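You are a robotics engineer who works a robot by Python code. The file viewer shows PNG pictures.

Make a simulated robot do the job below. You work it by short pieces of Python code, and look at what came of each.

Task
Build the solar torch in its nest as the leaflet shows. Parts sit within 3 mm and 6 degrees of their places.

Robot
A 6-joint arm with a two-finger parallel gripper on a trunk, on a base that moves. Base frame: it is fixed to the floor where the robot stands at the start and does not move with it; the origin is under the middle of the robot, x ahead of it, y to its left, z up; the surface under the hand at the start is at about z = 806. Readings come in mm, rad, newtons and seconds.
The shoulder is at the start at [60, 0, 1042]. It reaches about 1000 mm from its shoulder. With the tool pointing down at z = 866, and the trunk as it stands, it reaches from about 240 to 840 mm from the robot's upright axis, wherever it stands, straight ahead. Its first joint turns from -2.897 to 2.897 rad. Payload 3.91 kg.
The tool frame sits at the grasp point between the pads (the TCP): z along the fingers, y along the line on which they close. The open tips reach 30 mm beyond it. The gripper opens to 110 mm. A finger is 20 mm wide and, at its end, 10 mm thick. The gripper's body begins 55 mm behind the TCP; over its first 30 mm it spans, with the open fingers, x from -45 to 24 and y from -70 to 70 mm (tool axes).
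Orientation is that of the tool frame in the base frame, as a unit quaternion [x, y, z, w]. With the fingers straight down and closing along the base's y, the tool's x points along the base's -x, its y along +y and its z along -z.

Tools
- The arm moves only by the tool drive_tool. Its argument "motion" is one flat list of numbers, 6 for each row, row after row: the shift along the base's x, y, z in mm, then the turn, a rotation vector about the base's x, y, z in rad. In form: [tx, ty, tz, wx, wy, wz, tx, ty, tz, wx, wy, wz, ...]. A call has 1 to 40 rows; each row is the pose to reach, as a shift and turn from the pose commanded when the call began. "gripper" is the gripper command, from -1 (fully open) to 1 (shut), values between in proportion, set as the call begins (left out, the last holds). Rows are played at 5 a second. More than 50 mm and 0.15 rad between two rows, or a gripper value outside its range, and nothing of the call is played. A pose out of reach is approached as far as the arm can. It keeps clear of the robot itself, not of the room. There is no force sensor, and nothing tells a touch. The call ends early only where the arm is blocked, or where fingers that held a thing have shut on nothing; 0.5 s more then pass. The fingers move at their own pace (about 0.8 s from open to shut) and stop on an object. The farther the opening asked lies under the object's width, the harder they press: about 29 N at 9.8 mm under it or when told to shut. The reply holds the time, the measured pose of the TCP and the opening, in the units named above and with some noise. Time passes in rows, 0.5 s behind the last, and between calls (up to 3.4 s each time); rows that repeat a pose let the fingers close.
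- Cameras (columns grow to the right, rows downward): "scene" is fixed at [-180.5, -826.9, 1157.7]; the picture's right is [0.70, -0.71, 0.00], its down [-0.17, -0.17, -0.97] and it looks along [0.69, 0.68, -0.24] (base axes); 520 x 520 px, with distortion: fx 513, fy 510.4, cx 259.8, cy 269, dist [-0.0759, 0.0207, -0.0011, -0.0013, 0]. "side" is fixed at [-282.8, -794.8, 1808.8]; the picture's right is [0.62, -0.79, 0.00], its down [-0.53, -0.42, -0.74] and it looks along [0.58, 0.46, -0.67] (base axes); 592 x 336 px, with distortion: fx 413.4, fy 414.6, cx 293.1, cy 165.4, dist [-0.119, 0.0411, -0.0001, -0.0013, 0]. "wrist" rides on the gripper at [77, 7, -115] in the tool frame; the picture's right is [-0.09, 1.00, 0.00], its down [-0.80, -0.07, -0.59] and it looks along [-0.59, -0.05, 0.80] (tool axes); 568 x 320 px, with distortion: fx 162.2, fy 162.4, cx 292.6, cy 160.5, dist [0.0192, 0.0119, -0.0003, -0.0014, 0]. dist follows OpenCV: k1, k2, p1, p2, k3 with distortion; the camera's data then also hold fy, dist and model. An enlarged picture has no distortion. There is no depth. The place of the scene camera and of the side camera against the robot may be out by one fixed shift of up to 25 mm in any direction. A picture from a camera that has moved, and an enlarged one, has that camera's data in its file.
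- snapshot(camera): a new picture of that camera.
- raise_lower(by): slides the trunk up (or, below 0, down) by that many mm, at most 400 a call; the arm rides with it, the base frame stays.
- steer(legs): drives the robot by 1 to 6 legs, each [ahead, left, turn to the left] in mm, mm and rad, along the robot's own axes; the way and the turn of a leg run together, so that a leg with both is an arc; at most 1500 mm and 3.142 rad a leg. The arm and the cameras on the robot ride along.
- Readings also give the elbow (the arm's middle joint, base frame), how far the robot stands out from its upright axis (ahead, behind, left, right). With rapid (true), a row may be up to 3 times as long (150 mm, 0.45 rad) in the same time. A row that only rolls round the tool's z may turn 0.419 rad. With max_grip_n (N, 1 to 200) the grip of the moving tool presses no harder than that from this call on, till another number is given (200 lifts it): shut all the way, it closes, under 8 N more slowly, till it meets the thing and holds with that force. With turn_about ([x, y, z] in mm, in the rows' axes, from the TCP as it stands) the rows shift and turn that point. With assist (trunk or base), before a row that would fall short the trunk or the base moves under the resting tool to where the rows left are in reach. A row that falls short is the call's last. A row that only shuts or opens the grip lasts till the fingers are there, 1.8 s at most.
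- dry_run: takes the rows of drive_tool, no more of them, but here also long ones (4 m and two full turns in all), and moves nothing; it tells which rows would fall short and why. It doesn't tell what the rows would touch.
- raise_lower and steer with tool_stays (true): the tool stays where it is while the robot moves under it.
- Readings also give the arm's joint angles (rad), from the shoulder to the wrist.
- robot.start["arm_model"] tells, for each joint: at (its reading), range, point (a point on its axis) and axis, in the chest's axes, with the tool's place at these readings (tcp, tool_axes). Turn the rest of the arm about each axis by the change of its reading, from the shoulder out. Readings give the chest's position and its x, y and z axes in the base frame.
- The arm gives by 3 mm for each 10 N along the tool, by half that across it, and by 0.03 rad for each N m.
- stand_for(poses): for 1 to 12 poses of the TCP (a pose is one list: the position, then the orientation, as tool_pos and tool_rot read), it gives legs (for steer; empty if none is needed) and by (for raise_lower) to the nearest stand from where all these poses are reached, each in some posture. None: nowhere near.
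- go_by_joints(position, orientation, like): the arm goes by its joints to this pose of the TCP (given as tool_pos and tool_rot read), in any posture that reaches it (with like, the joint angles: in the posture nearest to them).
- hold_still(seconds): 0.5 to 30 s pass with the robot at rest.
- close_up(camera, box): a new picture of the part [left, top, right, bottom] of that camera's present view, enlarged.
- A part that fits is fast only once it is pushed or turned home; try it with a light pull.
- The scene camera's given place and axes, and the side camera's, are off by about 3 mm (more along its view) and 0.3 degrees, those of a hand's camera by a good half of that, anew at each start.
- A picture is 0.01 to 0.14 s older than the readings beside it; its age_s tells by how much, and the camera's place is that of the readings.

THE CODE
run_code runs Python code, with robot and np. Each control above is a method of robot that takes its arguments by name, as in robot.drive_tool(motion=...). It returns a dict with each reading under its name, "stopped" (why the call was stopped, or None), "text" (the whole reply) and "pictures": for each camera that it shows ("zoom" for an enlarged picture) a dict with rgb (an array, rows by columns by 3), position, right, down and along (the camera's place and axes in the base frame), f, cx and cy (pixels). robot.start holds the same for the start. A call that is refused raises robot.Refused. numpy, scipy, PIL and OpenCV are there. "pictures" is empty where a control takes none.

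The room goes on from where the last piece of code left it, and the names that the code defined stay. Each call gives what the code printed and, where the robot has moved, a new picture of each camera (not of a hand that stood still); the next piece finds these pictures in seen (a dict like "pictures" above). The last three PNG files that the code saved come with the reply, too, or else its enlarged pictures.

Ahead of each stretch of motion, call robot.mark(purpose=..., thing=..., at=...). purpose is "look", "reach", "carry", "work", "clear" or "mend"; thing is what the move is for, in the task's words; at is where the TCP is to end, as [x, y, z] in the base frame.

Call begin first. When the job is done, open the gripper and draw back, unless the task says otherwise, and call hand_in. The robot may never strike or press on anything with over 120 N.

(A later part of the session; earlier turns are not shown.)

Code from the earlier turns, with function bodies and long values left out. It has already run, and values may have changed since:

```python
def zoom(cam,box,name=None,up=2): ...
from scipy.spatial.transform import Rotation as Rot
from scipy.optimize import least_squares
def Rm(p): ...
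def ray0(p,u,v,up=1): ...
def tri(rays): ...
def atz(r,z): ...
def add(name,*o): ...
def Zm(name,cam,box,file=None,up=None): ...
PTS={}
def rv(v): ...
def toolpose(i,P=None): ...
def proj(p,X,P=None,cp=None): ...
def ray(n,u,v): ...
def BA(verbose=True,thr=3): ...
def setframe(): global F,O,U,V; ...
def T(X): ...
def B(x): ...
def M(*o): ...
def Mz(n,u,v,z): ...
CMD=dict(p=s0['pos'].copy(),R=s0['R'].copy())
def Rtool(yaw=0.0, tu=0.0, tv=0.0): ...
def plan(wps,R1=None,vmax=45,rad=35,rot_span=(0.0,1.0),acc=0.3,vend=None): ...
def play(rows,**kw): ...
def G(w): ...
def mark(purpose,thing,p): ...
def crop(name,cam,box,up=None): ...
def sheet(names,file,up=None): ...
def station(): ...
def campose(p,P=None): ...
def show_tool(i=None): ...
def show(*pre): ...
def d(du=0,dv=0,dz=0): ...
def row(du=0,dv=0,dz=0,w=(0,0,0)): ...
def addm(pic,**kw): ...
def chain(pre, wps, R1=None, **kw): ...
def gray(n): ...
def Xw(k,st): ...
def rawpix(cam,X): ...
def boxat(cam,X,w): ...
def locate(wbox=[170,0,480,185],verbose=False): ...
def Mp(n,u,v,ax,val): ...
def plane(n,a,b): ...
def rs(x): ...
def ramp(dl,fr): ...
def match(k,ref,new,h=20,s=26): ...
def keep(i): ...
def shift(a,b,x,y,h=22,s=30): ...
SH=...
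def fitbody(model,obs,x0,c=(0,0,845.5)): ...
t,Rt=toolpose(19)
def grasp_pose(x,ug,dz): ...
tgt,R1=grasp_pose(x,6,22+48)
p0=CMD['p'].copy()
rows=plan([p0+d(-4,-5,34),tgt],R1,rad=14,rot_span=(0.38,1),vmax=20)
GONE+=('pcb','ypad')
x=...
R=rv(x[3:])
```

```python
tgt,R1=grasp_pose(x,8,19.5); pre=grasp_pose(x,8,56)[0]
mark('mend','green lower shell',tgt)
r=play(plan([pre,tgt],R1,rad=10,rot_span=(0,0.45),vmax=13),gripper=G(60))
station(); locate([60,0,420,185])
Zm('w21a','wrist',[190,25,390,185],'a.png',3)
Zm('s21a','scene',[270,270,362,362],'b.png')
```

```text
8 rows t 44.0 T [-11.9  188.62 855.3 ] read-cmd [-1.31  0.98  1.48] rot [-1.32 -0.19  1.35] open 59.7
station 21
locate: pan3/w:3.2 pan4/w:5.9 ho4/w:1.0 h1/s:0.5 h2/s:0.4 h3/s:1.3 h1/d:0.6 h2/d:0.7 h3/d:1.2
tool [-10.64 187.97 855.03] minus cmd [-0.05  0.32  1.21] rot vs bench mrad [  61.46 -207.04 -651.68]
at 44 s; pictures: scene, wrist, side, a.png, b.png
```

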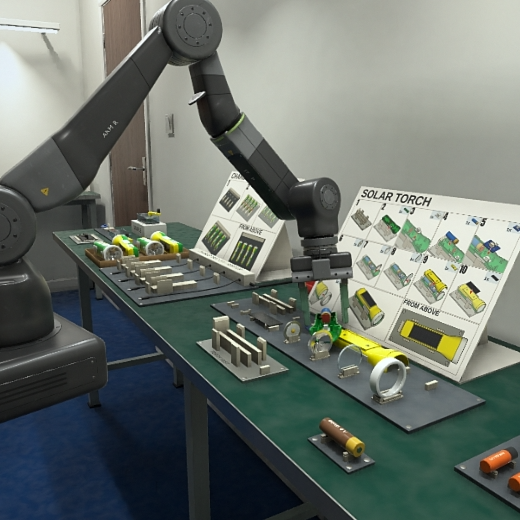

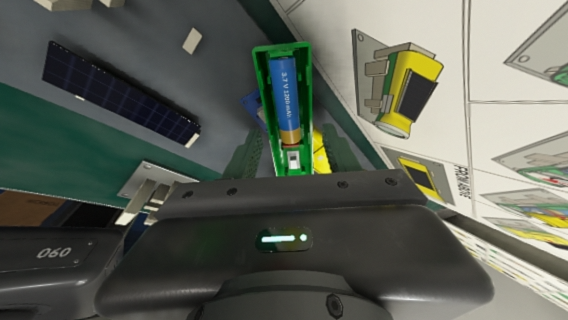

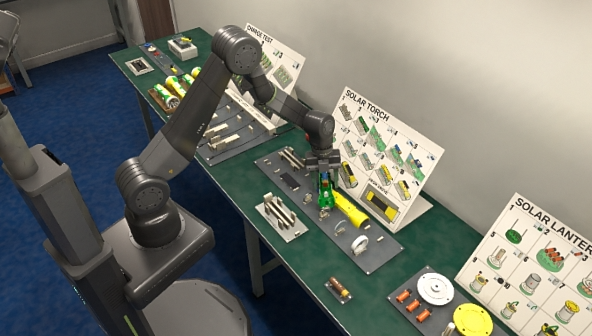

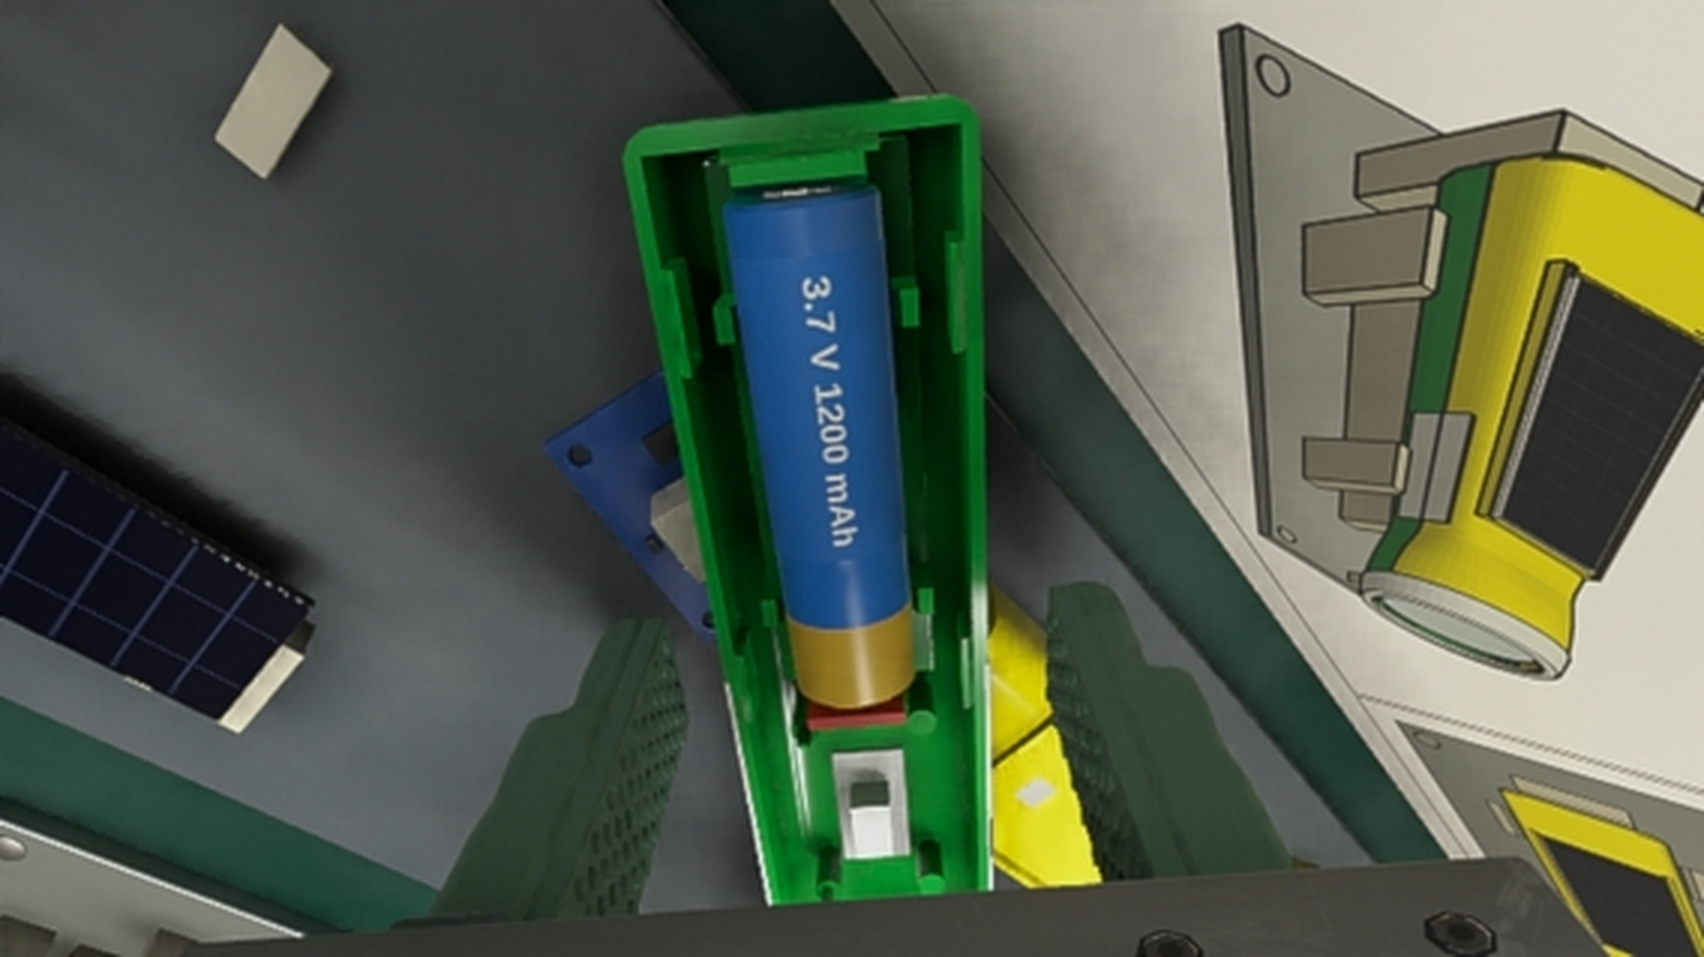

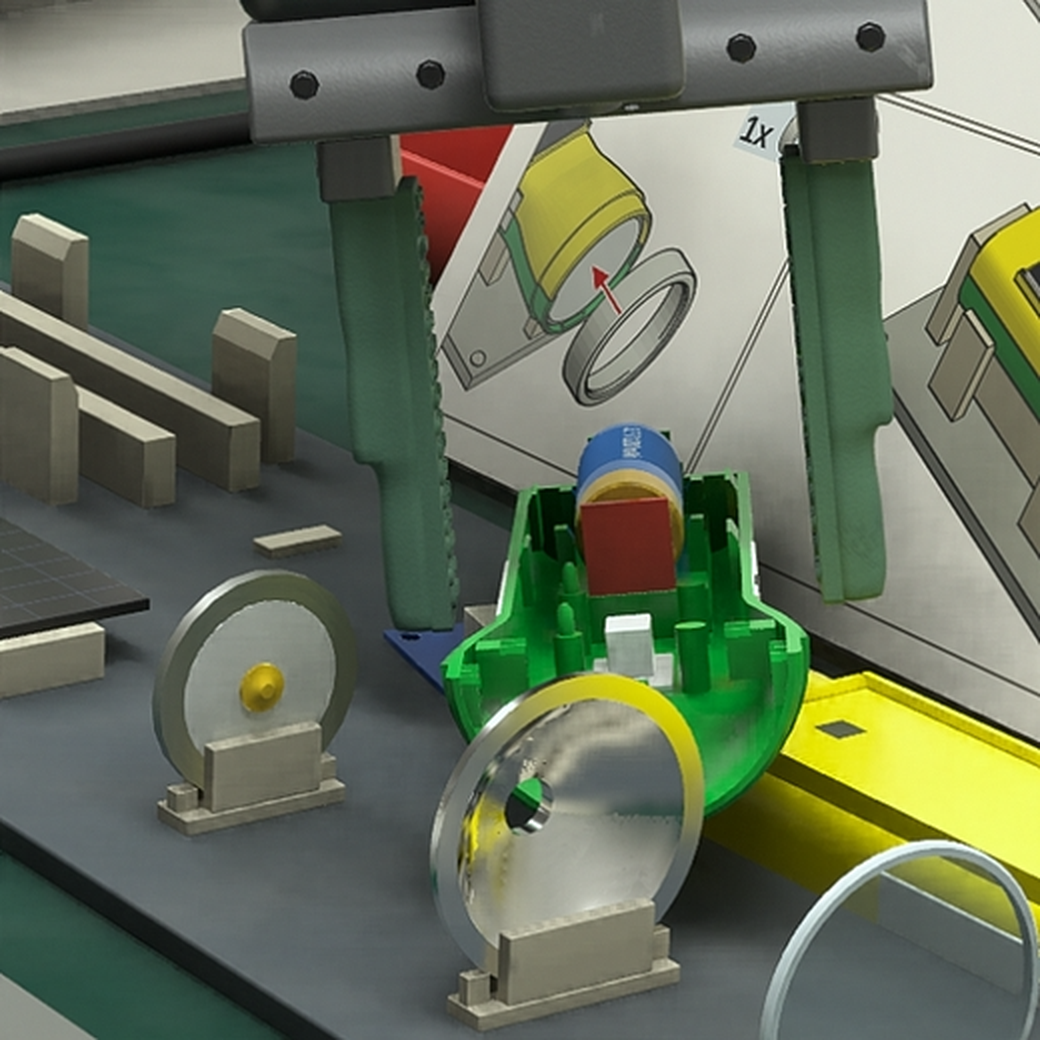

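```python
r=play([row(-0.3,-0.4,-0.6)]*3,gripper=G(30))
assert 36<r['opening']<43
p0=CMD['p'].copy(); tgt=B([8.9,0.2,891.5])
mark('mend','green lower shell',B([8.3,0,865.5]))
r=play(plan([p0+d(-10,4,75),tgt+d(0,0,38),tgt],Rtool(),rad=[32,30],rot_span=(0.17,0.85),vmax=36))
station(); locate()
Zm('w22a','wrist',[170,0,400,190],'a.png',3)
Zm('s22a','scene',[195,285,300,390],'b.png')
Zm('d22a','side',[245,170,365,238],'c.png',3)
```

```text
3 rows t 45.2 T [-11.1  186.04 853.9 ] read-cmd [-0.21 -1.2   0.68] rot [-4.08  0.35  1.07] open 39.5
12 rows t 47.9 T [ 10.24   0.29 892.4 ] read-cmd [1.34 0.09 0.9 ] rot [ 3.65  4.76 -0.17] open 39.5
station 22
locate: A/w:1.1 D/w:0.3 es1/w:1.3 es2/w:0.8 es3/w:1.2 es4/w:1.9 r2/w:13.1 b4/w:15.0 p3a/w:0.6 p3b/w:0.5 p4a/w:13.3 pan3/w:3.0 pan4/w:2.6 h1/s:0.5 h2/s:0.4 h3/s:0.9 h1/d:0.6 h2/d:0.5 h3/d:1.6
tool [  9.59  -0.54 892.06] minus cmd [ 0.69 -0.74  0.56] rot vs bench mrad [ 1.59  0.61 -2.74]
at 48 s; pictures: scene, wrist, side, a.png, b.png, c.png
```

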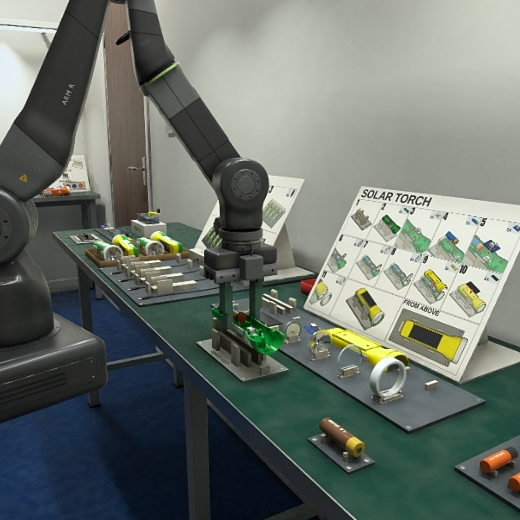

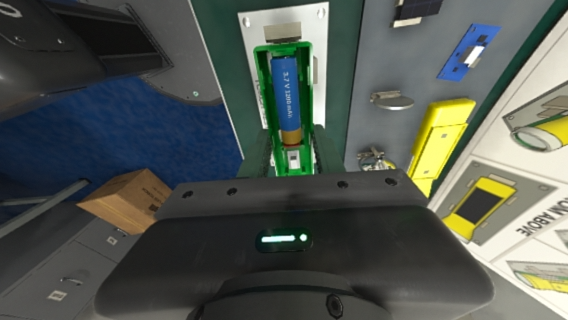

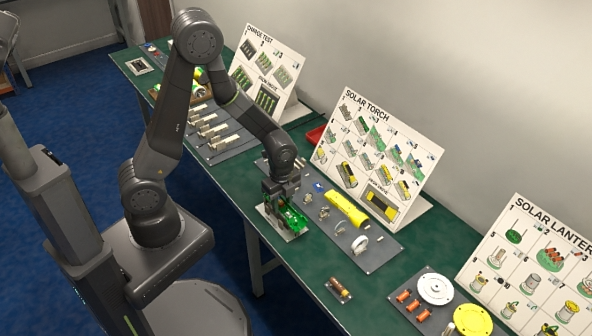

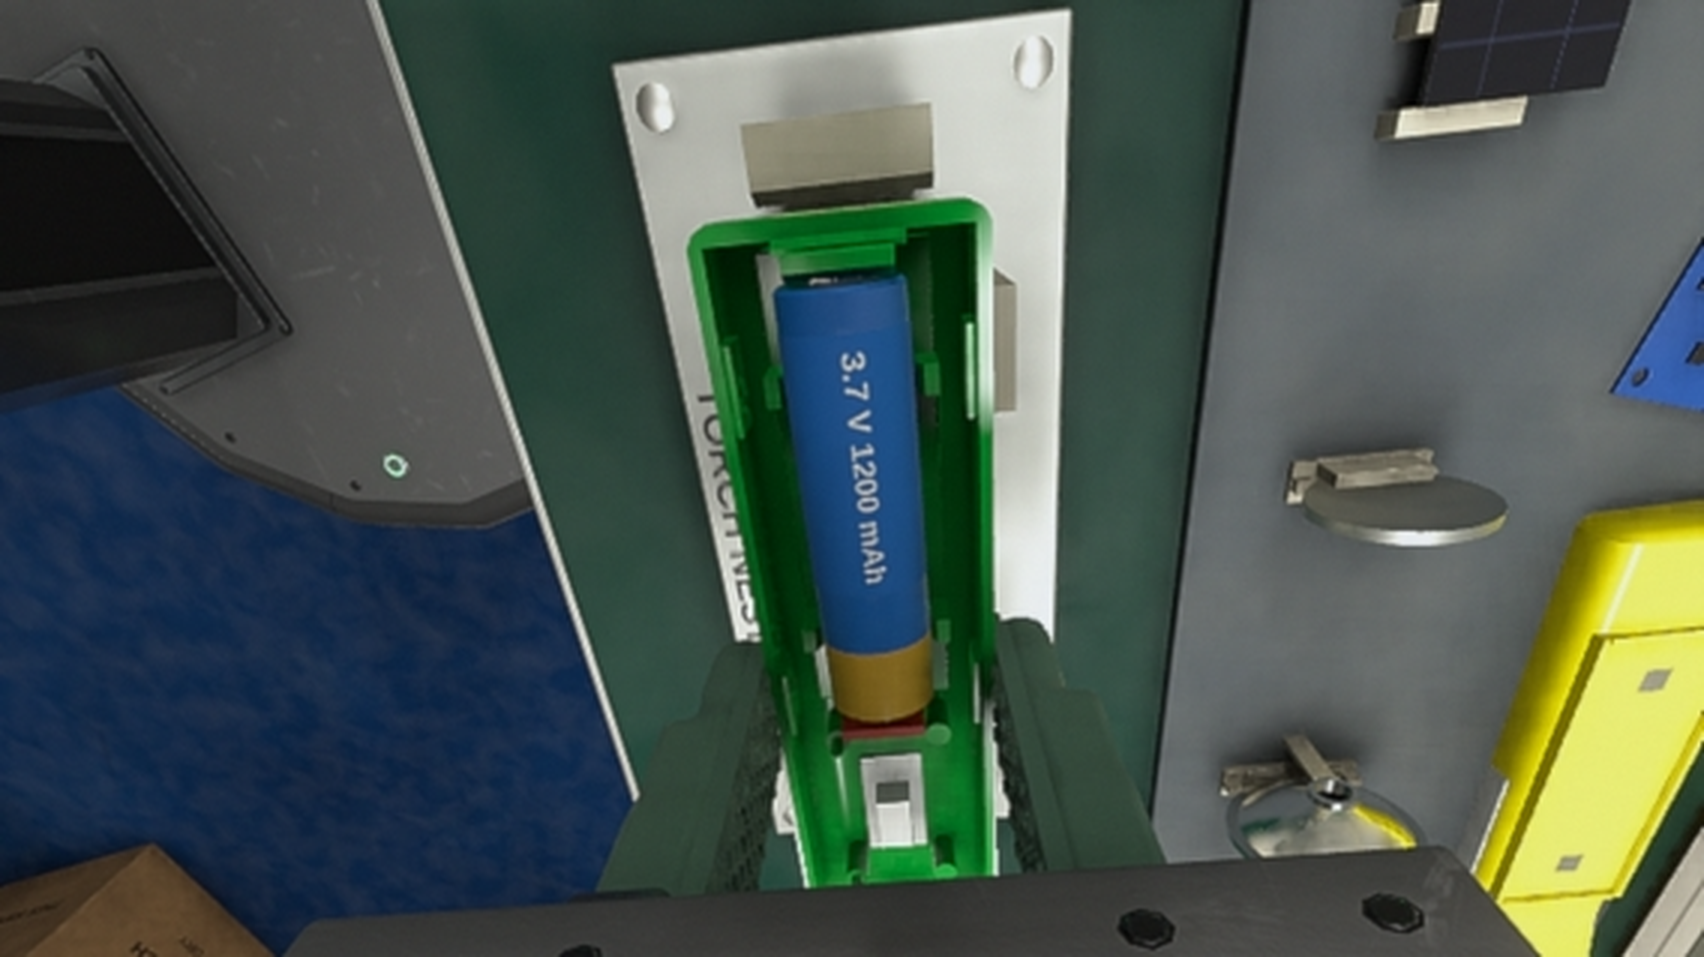

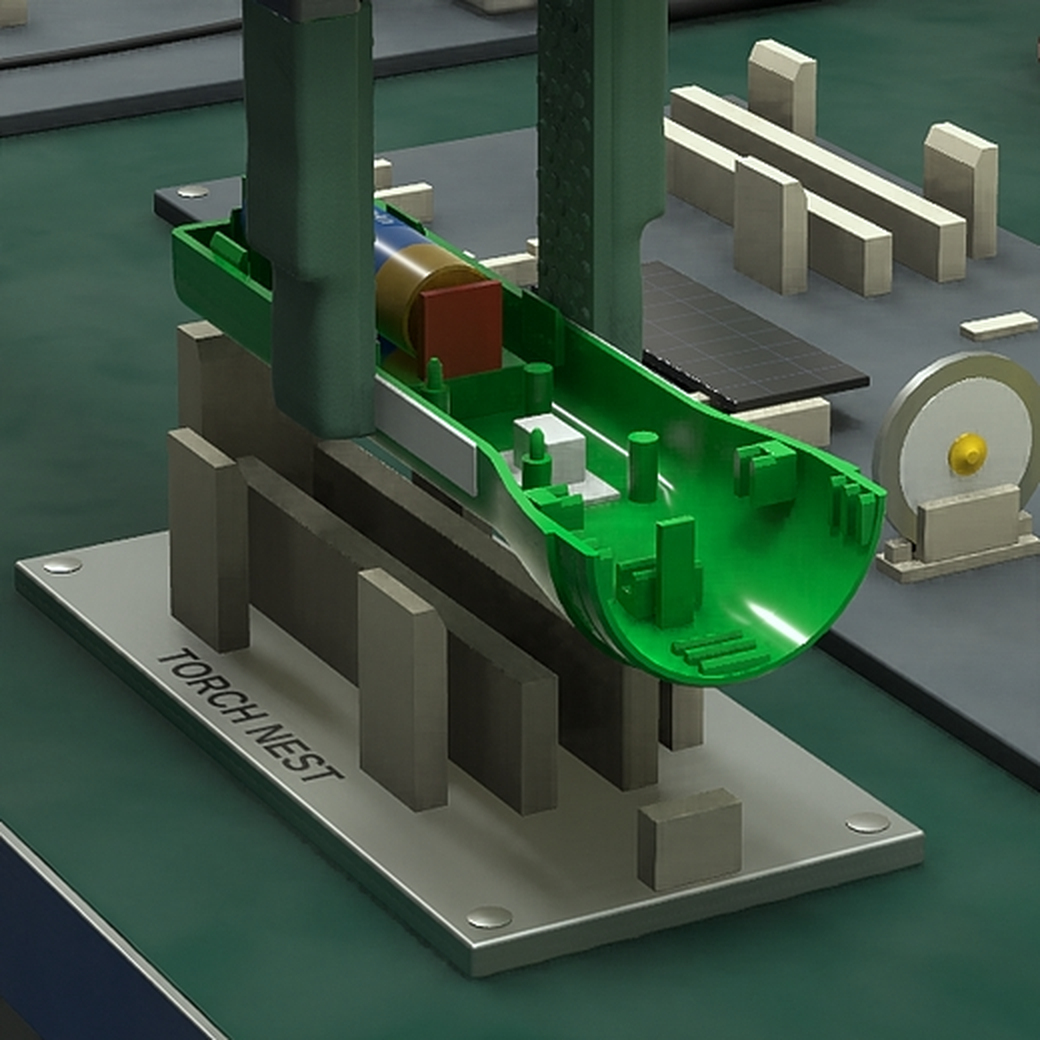

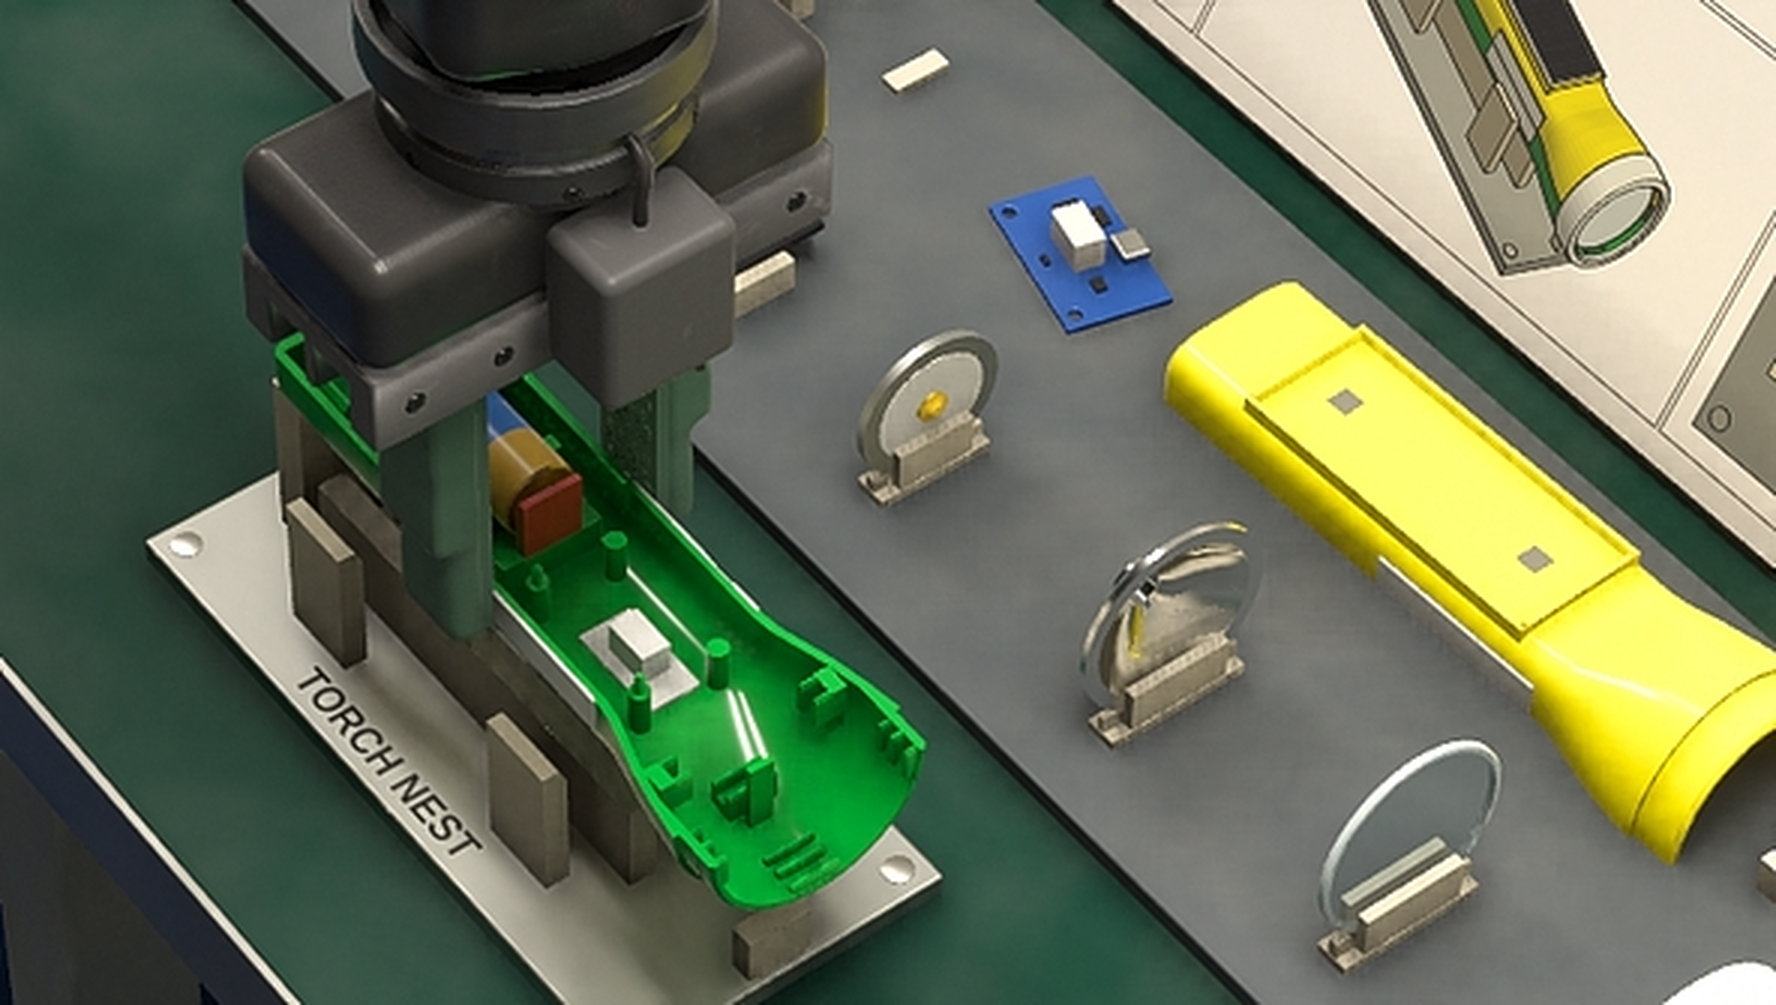

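```python
x=fitbody(SH,[('pin1','s22a',435,357),('pin2','s22a',538,427),('post1','s22a',538,368),('post2','s22a',643,437),('redf','s22a',501,281),('post1','d22a',614,539),('post2','d22a',717,647),('pin1','d22a',537,565),('pin2','d22a',639,675),('tin','w22a',702,252),('tif','w22a',976,222),('post1','w22a',938,734),('post2','w22a',947,872)],[0,0,871,0,0,0])
assert abs(x[0])<3.5 and abs(x[1])<2 and np.abs(x[3:]).max()<0.03
dl=np.array([-(x[0]-0.4)*0.85,-x[1]*0.3,845.5-x[2]-1.0]); print(dl)
mark('mend','green lower shell',CMD['p']+d(*dl))
r=play(ramp(dl,[.12,.35,.6,.82,.95,1]))
station(); locate()
Zm('w23a','wrist',[220,0,360,190],'a.png',2)
Zm('s23a','scene',[205,305,292,392],'b.png')
Zm('d23a','side',[280,165,380,222],'c.png',3)
print('shell vs earlier',shift('s12n','s23a',695,590),shift('s12n','s23a',655,480),shift('s12n','s23a',110,222,12))
```

```text
res [-0.5  1.1 -0.8 -0.1  0.3 -0.1  0.6 -0.8  5.7 -2.8  1.   1.6  0.6  1.   0.   0.8  0.2 -0.3 -1.1 -2.2 -0.1  0.2  0.2 -0.3 -1.2 -0.1]
pos [  1.03  -0.55 872.96] yaw pitch roll [-0.46  0.42  0.08]
[ -0.54   0.16 -28.46]
6 rows t 49.5 T [  8.93   1.69 865.7 ] read-cmd [0.57 1.33 2.66] rot [ 0.74 -5.61  2.64] open 39.5
station 23
locate: A/w:0.1 D/w:1.9 es1/w:0.5 es2/w:1.0 es3/w:1.0 es4/w:1.2 r4/w:31.1 p1a/w:0.3 p1b/w:2.4 p3a/w:1.0 p3b/w:0.6 pan3/w:2.7 pan4/w:4.3 h1/s:0.5 h2/s:0.3 h3/s:1.0 h1/d:0.3 h2/d:0.1 h3/d:0.6
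tool [  8.71   1.3  864.78] minus cmd [0.35 0.93 1.75] rot vs bench mrad [-0.01 -4.36 -1.37]
shell vs earlier (11, -1, 0.8) (11, -2, 0.97) (10, -4, 0.96)
at 49 s; pictures: scene, wrist, side, a.png, b.png, c.png
```

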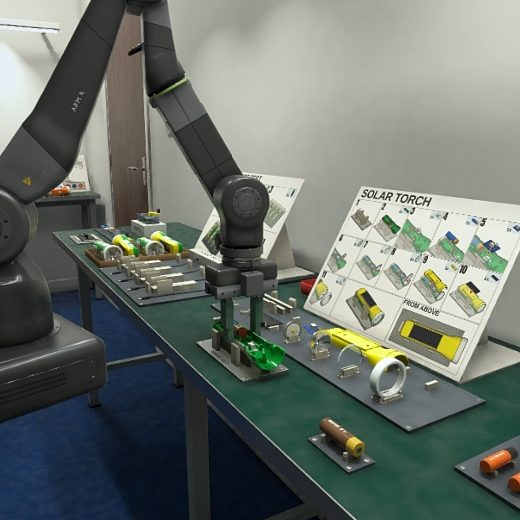

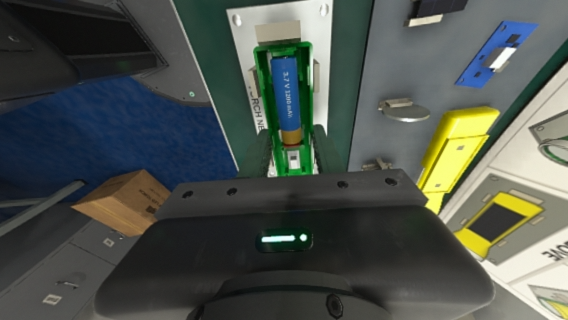

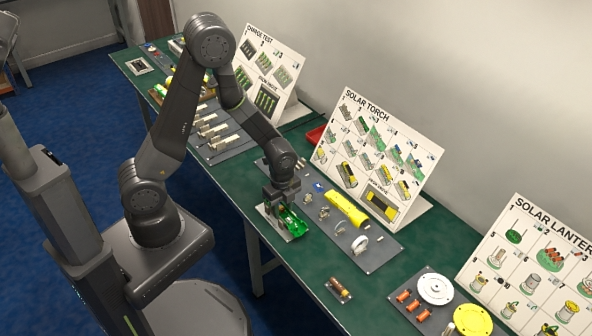

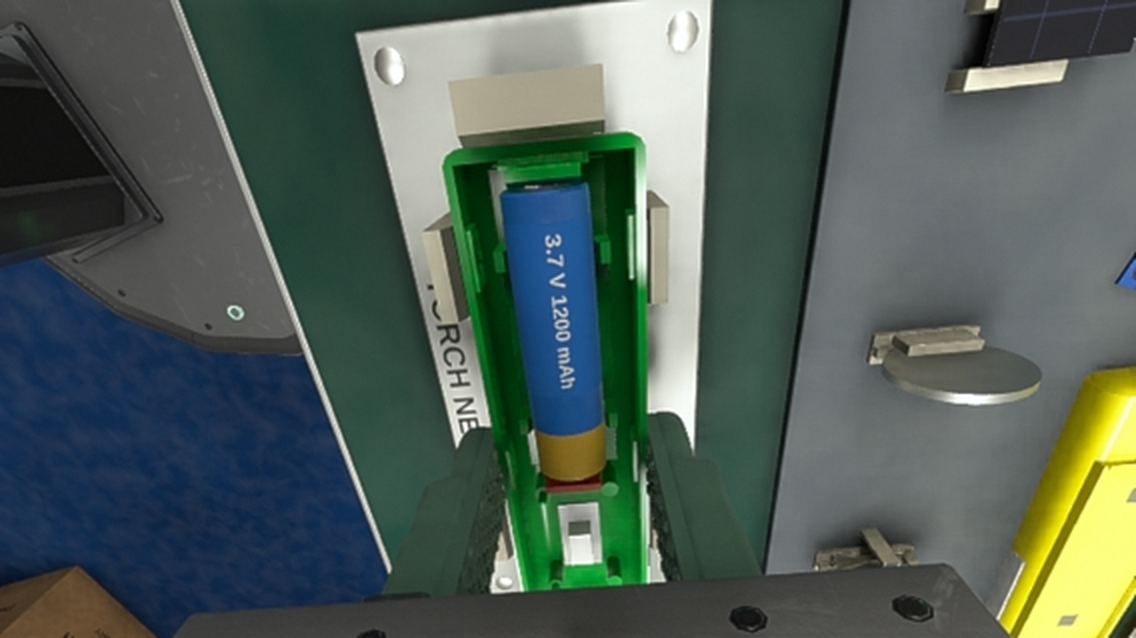

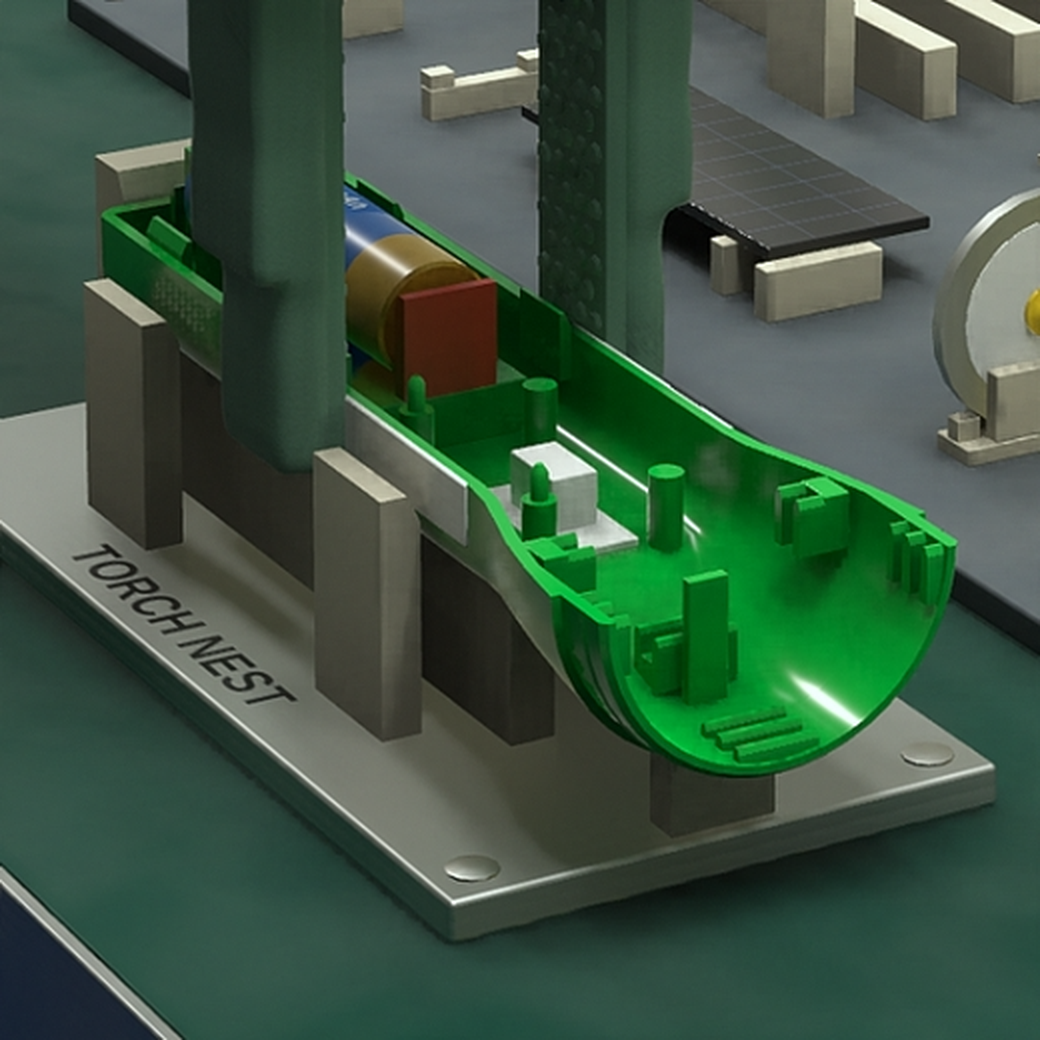

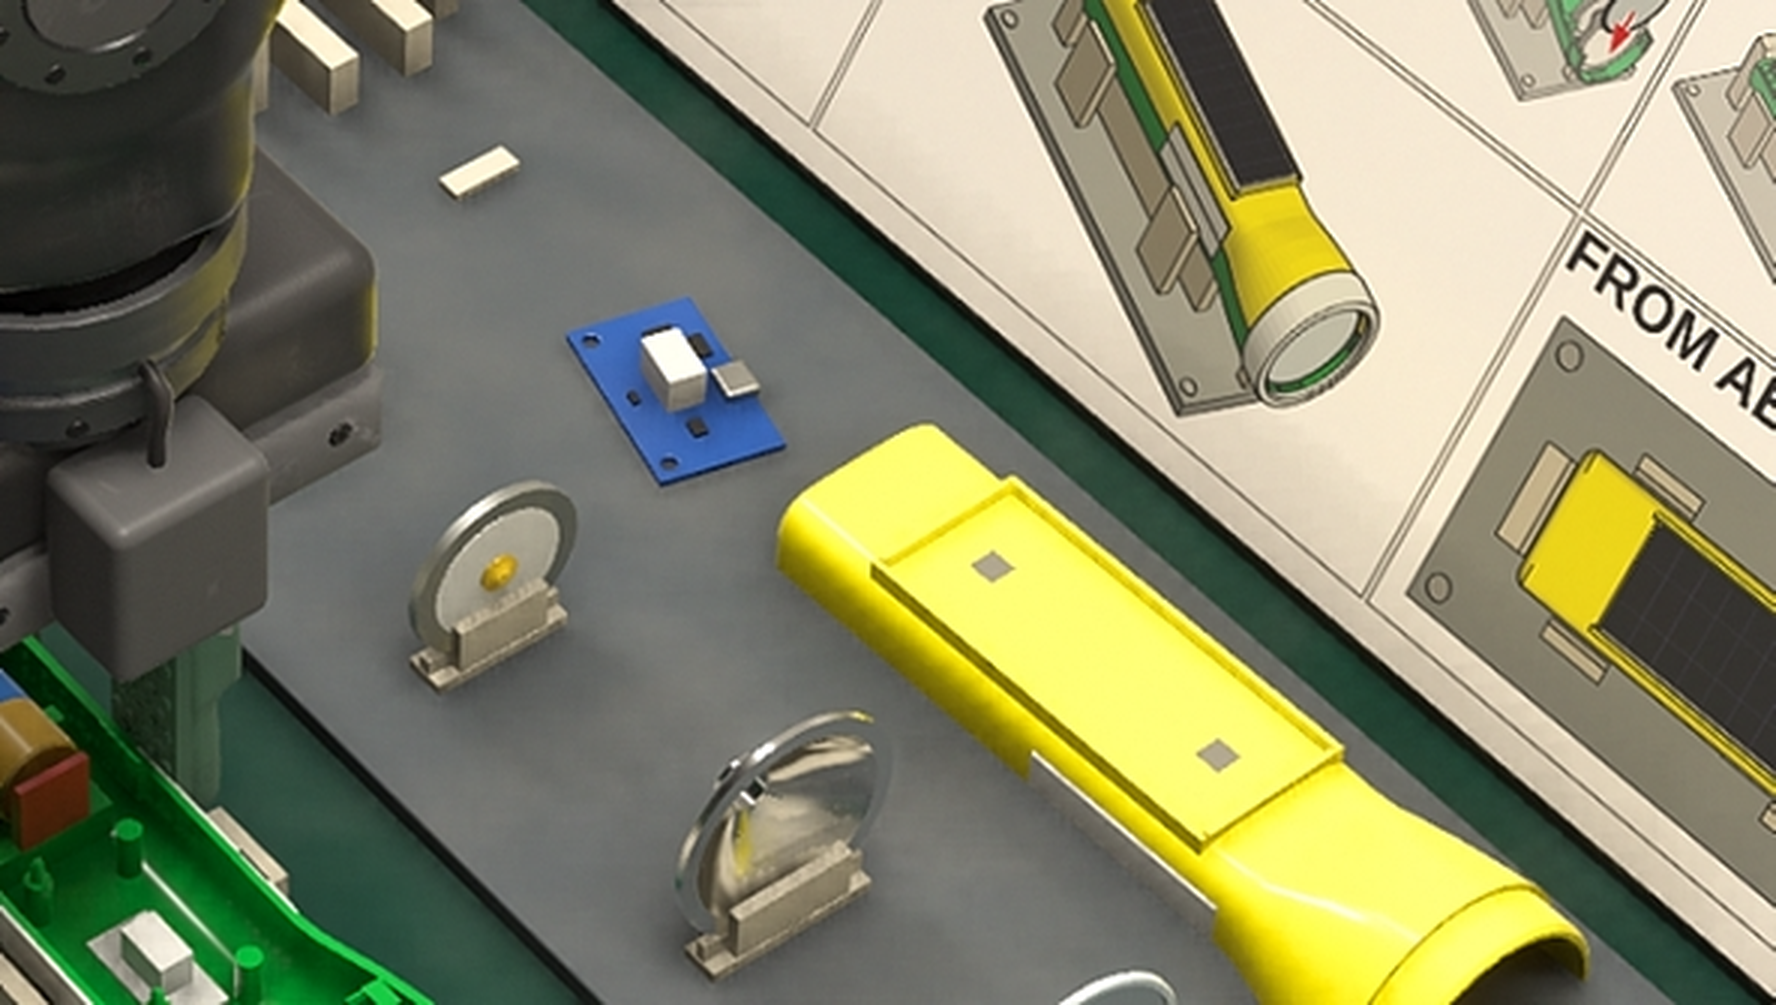

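```python
h1_,h2_=Mz('d23a',591,340,806.55),Mz('d23a',669,463,806.55)
bx=np.mean([Mz('d23a',*p,816.15) for p in [(641,337),(676,326),(706,370),(670,382)]],0)
e=Mz('d23a',661,482,806.55)-Mz('d23a',566,334,806.55)
yb=np.degrees(np.arctan2(*(h2_-h1_+e)[[1,0]])); print(h1_,h2_,bx,yb)
tgt=B([bx[0],bx[1],861])
mark('reach','blue circuit board',B([bx[0],bx[1],840.8]))
p0=CMD['p']+d(0,-0.8,1)
r=play(chain([row(0,-0.8,1)]*4,[p0+d(0,0,55),tgt+d(0,0,48),tgt],Rtool(yb),rad=[24,28],rot_span=(0.25,0.85)),gripper=G(54))
station(); locate([100,0,420,185])
Zm('w24a','wrist',[190,65,390,180],'a.png',3)
Zm('s24a','scene',[262,275,349,362],'b.png')
Zm('s24n','scene',[205,305,292,392],'c.png')
```

```text
[-54.14 175.5  806.55] [-19.09 166.61 806.55] [-34.4  179.63 816.15] -14.036718072094287
14 rows t 52.6 T [-34.26 180.1  861.7 ] read-cmd [0.14 0.48 0.7 ] rot [-2.86  2.8   3.9 ] open 53.8
station 24
locate: A/w:1.8 pan1/w:1.0 pan3/w:5.0 pan4/w:10.5 h1/s:0.1 h2/s:0.4 h3/s:0.7 h1/d:0.1 h2/d:0.1 h3/d:1.1
tool [-34.18 179.58 862.14] minus cmd [ 0.22 -0.05  1.14] rot vs bench mrad [  -3.29    0.22 -242.17]
at 53 s; pictures: scene, wrist, side, a.png, b.png, c.png
```

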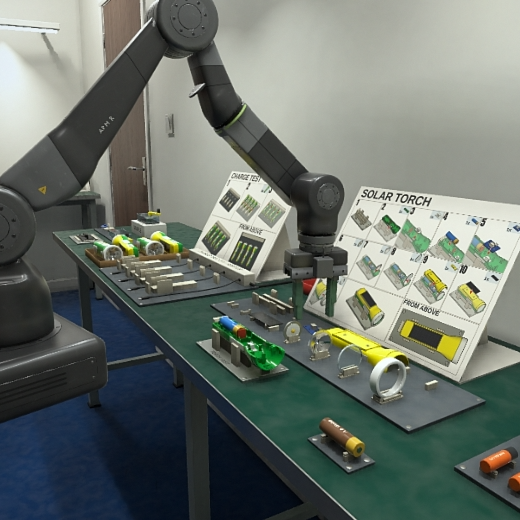

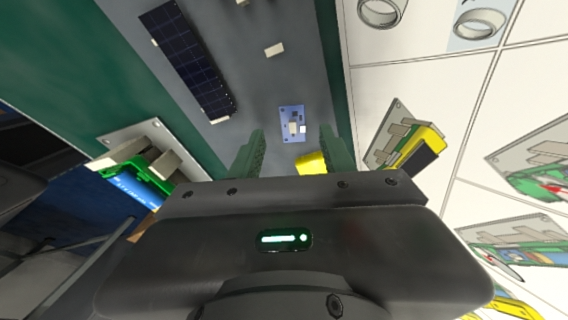

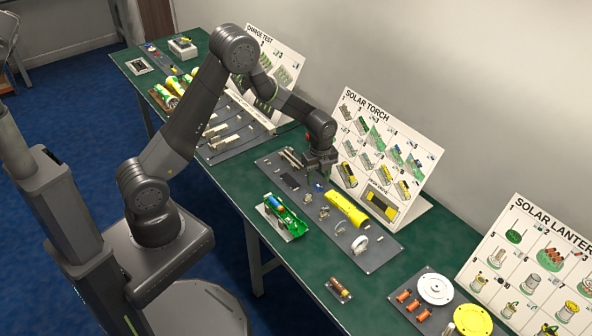

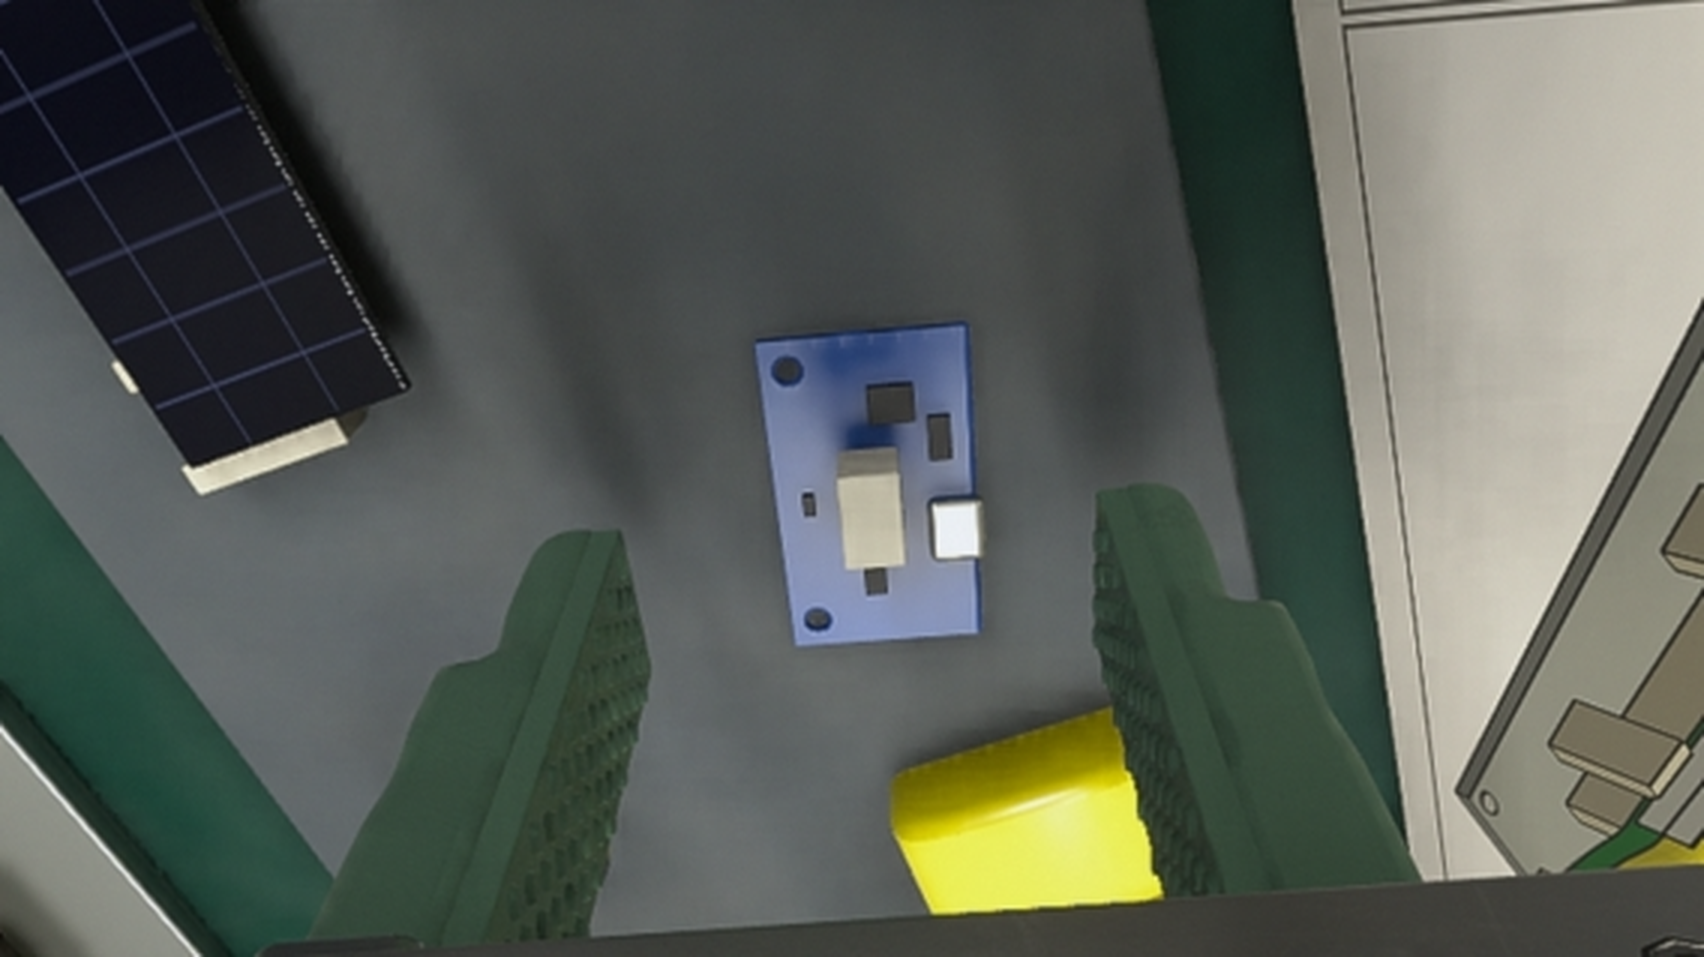

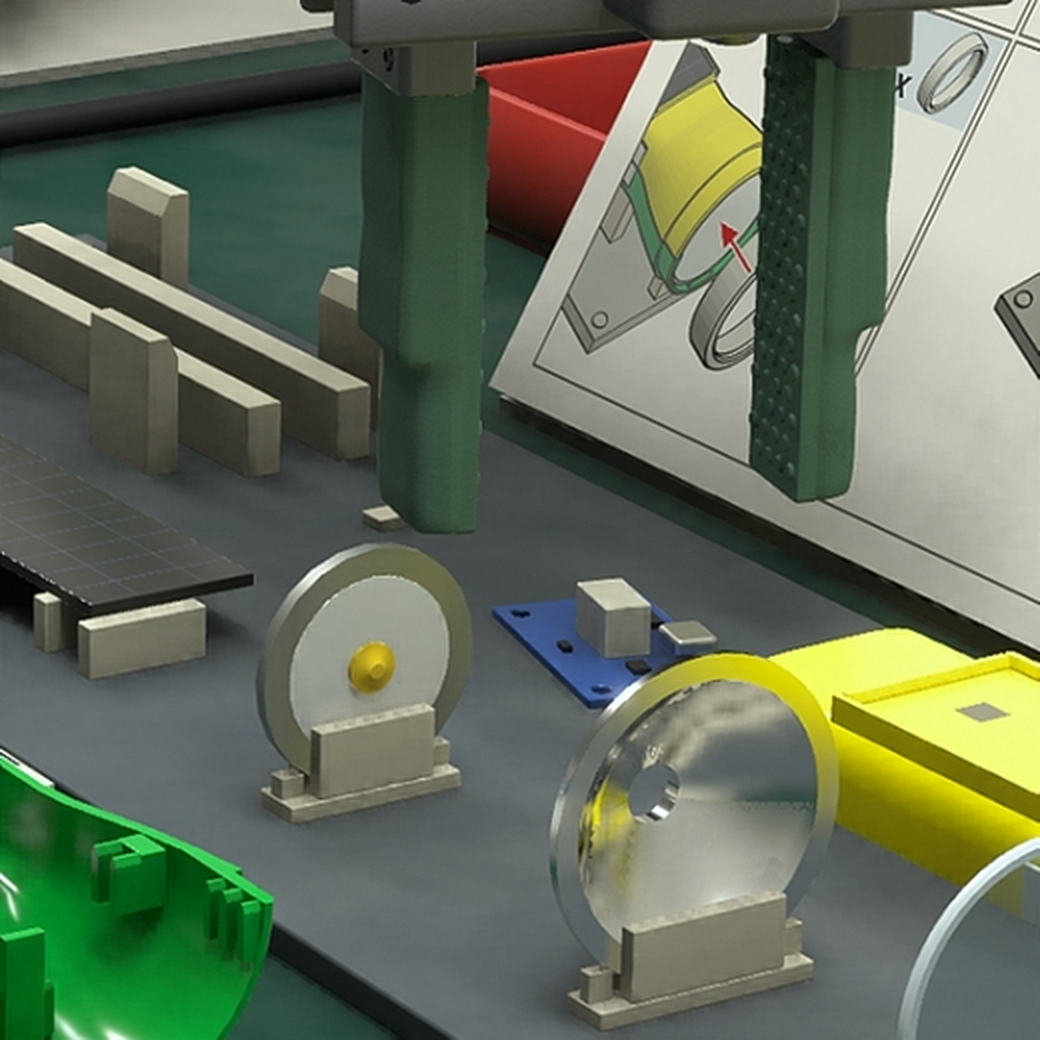

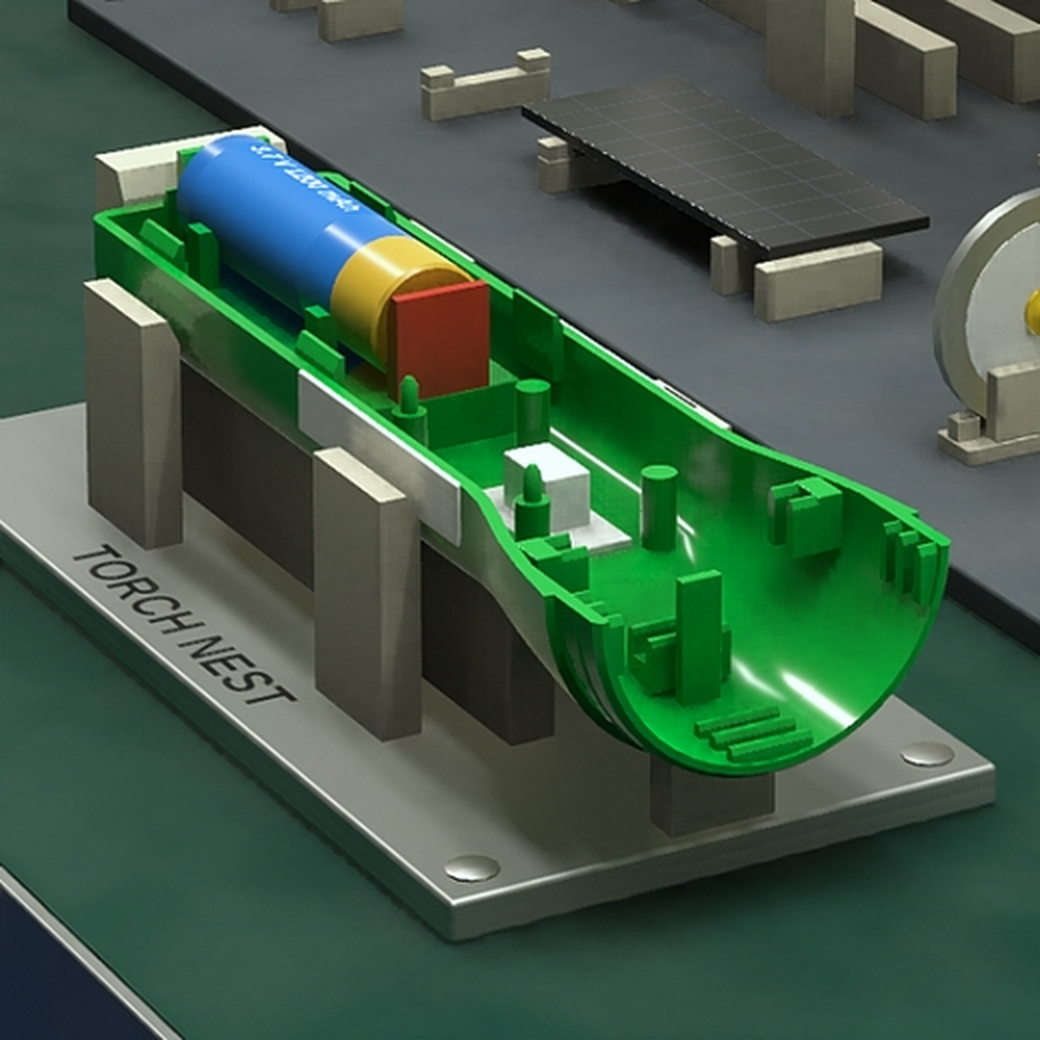

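```python
add('q_h1',('w24a',787,371),('d23a',591,340),('s24a',520,613)); add('q_h2',('w24a',817,619),('d23a',669,463),('s24a',601,689))
add('q_c1',('w24a',754,341),('d23a',566,334),('s24a',492,607)); add('q_c2',('w24a',969,321),('d23a',690,297)); add('q_c3',('w24a',982,635),('d23a',786,446)); add('q_c4',('w24a',795,646),('d23a',661,482))
add('q_b1',('w24a',837,477),('d23a',641,337),('s24a',576,583)); add('q_b3',('w24a',905,565),('d23a',706,370),('s24a',650,605))
addm('w24a',pan3=(412,389),pan4=(190,466))
keep(24); BA(False); BA(); show('q_'); show_tool()
usb=M(('w24a',936,558),('d23a',728,393),('s24a',680,640)); print('usb',usb)
c=T((PTS['q_b1']+PTS['q_b3'])/2); t=T(toolpose(24)[0]); dl=np.array([c[0]-t[0],c[1]-t[1],max(840.9,usb[0][2]+31.3)-t[2]]); print(dl)
assert np.abs(dl[:2]).max()<3
mark('reach','blue circuit board',CMD['p']+d(*dl))
r=play(ramp(dl,[.1,.3,.55,.8,.95,1]),gripper=G(18))
station(); locate([100,0,420,185])
```

```text
big sh_h1 d_shell [-2.86 -0.98]
  big sh_h2 d_shell [-3.22  1.  ]
  big pcb4 w12b [2.76 1.57]
rms px 0.7068490672135661
{'S': array([-9.33,  2.33,  0.01]), 's': array([-1.94, -1.32,  0.66, -5.54, -0.3 ,  4.49]), 'd': array([ 1.48,  1.43, -0.66,  0.78, -0.1 ,  0.52]), 'w': array([-0.46,  0.55, -1.01, -1.5 , -2.59, -0.21])}
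{5: array([ 0.9 , -0.23,  0.09,  0.73, -0.07,  0.16]), 6: array([-0.45, -0.34,  0.31,  0.81,  1.39,  0.43]), 8: array([ 0.41,  0.75,  0.1 ,  0.48,  0.63, -1.82]), 12: array([ 0.09, -0.35,  0.  ,  0.69,  1.25,  0.27]), 14: array([-1.08, -0.08, -0.18,  1.24, -1.07, -0.57]), 24: array([-0.49,  0.33,  0.37,  0.35,  1.46,  0.45])}
q_h1 [-53.79 175.32 806.89]; q_h2 [-18.86 166.57 806.88]; q_c1 [-58.53 172.78 806.68]; q_c2 [-52.15 199.01 806.13]; q_c3 [ -8.84 187.98 806.7 ]; q_c4 [-15.75 162.03 806.93]; q_b1 [-41.82 177.93 815.59]; q_b3 [-27.36 182.29 815.64]; 

tool [-34.45 179.54 862.07] minus cmd [-0.05 -0.08  1.07] rot vs bench mrad [  -4.67    2.22 -240.64]
usb (array([-24.21, 185.77, 809.91]), [0.14, 0.25, 0.11])
[ -0.14   0.56 -20.86]
6 rows t 54.1 T [-33.33 180.15 840.2 ] read-cmd [ 1.21 -0.04  0.06] rot [-2.86  2.8   3.9 ] open 17.5
station 25
locate: pan1/w:1.1 pan3/w:1.4 pan4/w:1.2 q_c3/w:18.6 h1/s:0.4 h2/s:0.4 h3/s:0.7 h1/d:0.9 h2/d:0.4 h3/d:0.4
tool [-33.18 180.32 840.55] minus cmd [1.36 0.13 0.42] rot vs bench mrad [  -3.57    1.22 -242.04]
at 54 s; pictures: scene, wrist, side, 201_zoom.png, 202_zoom.png, 203_zoom.png
```

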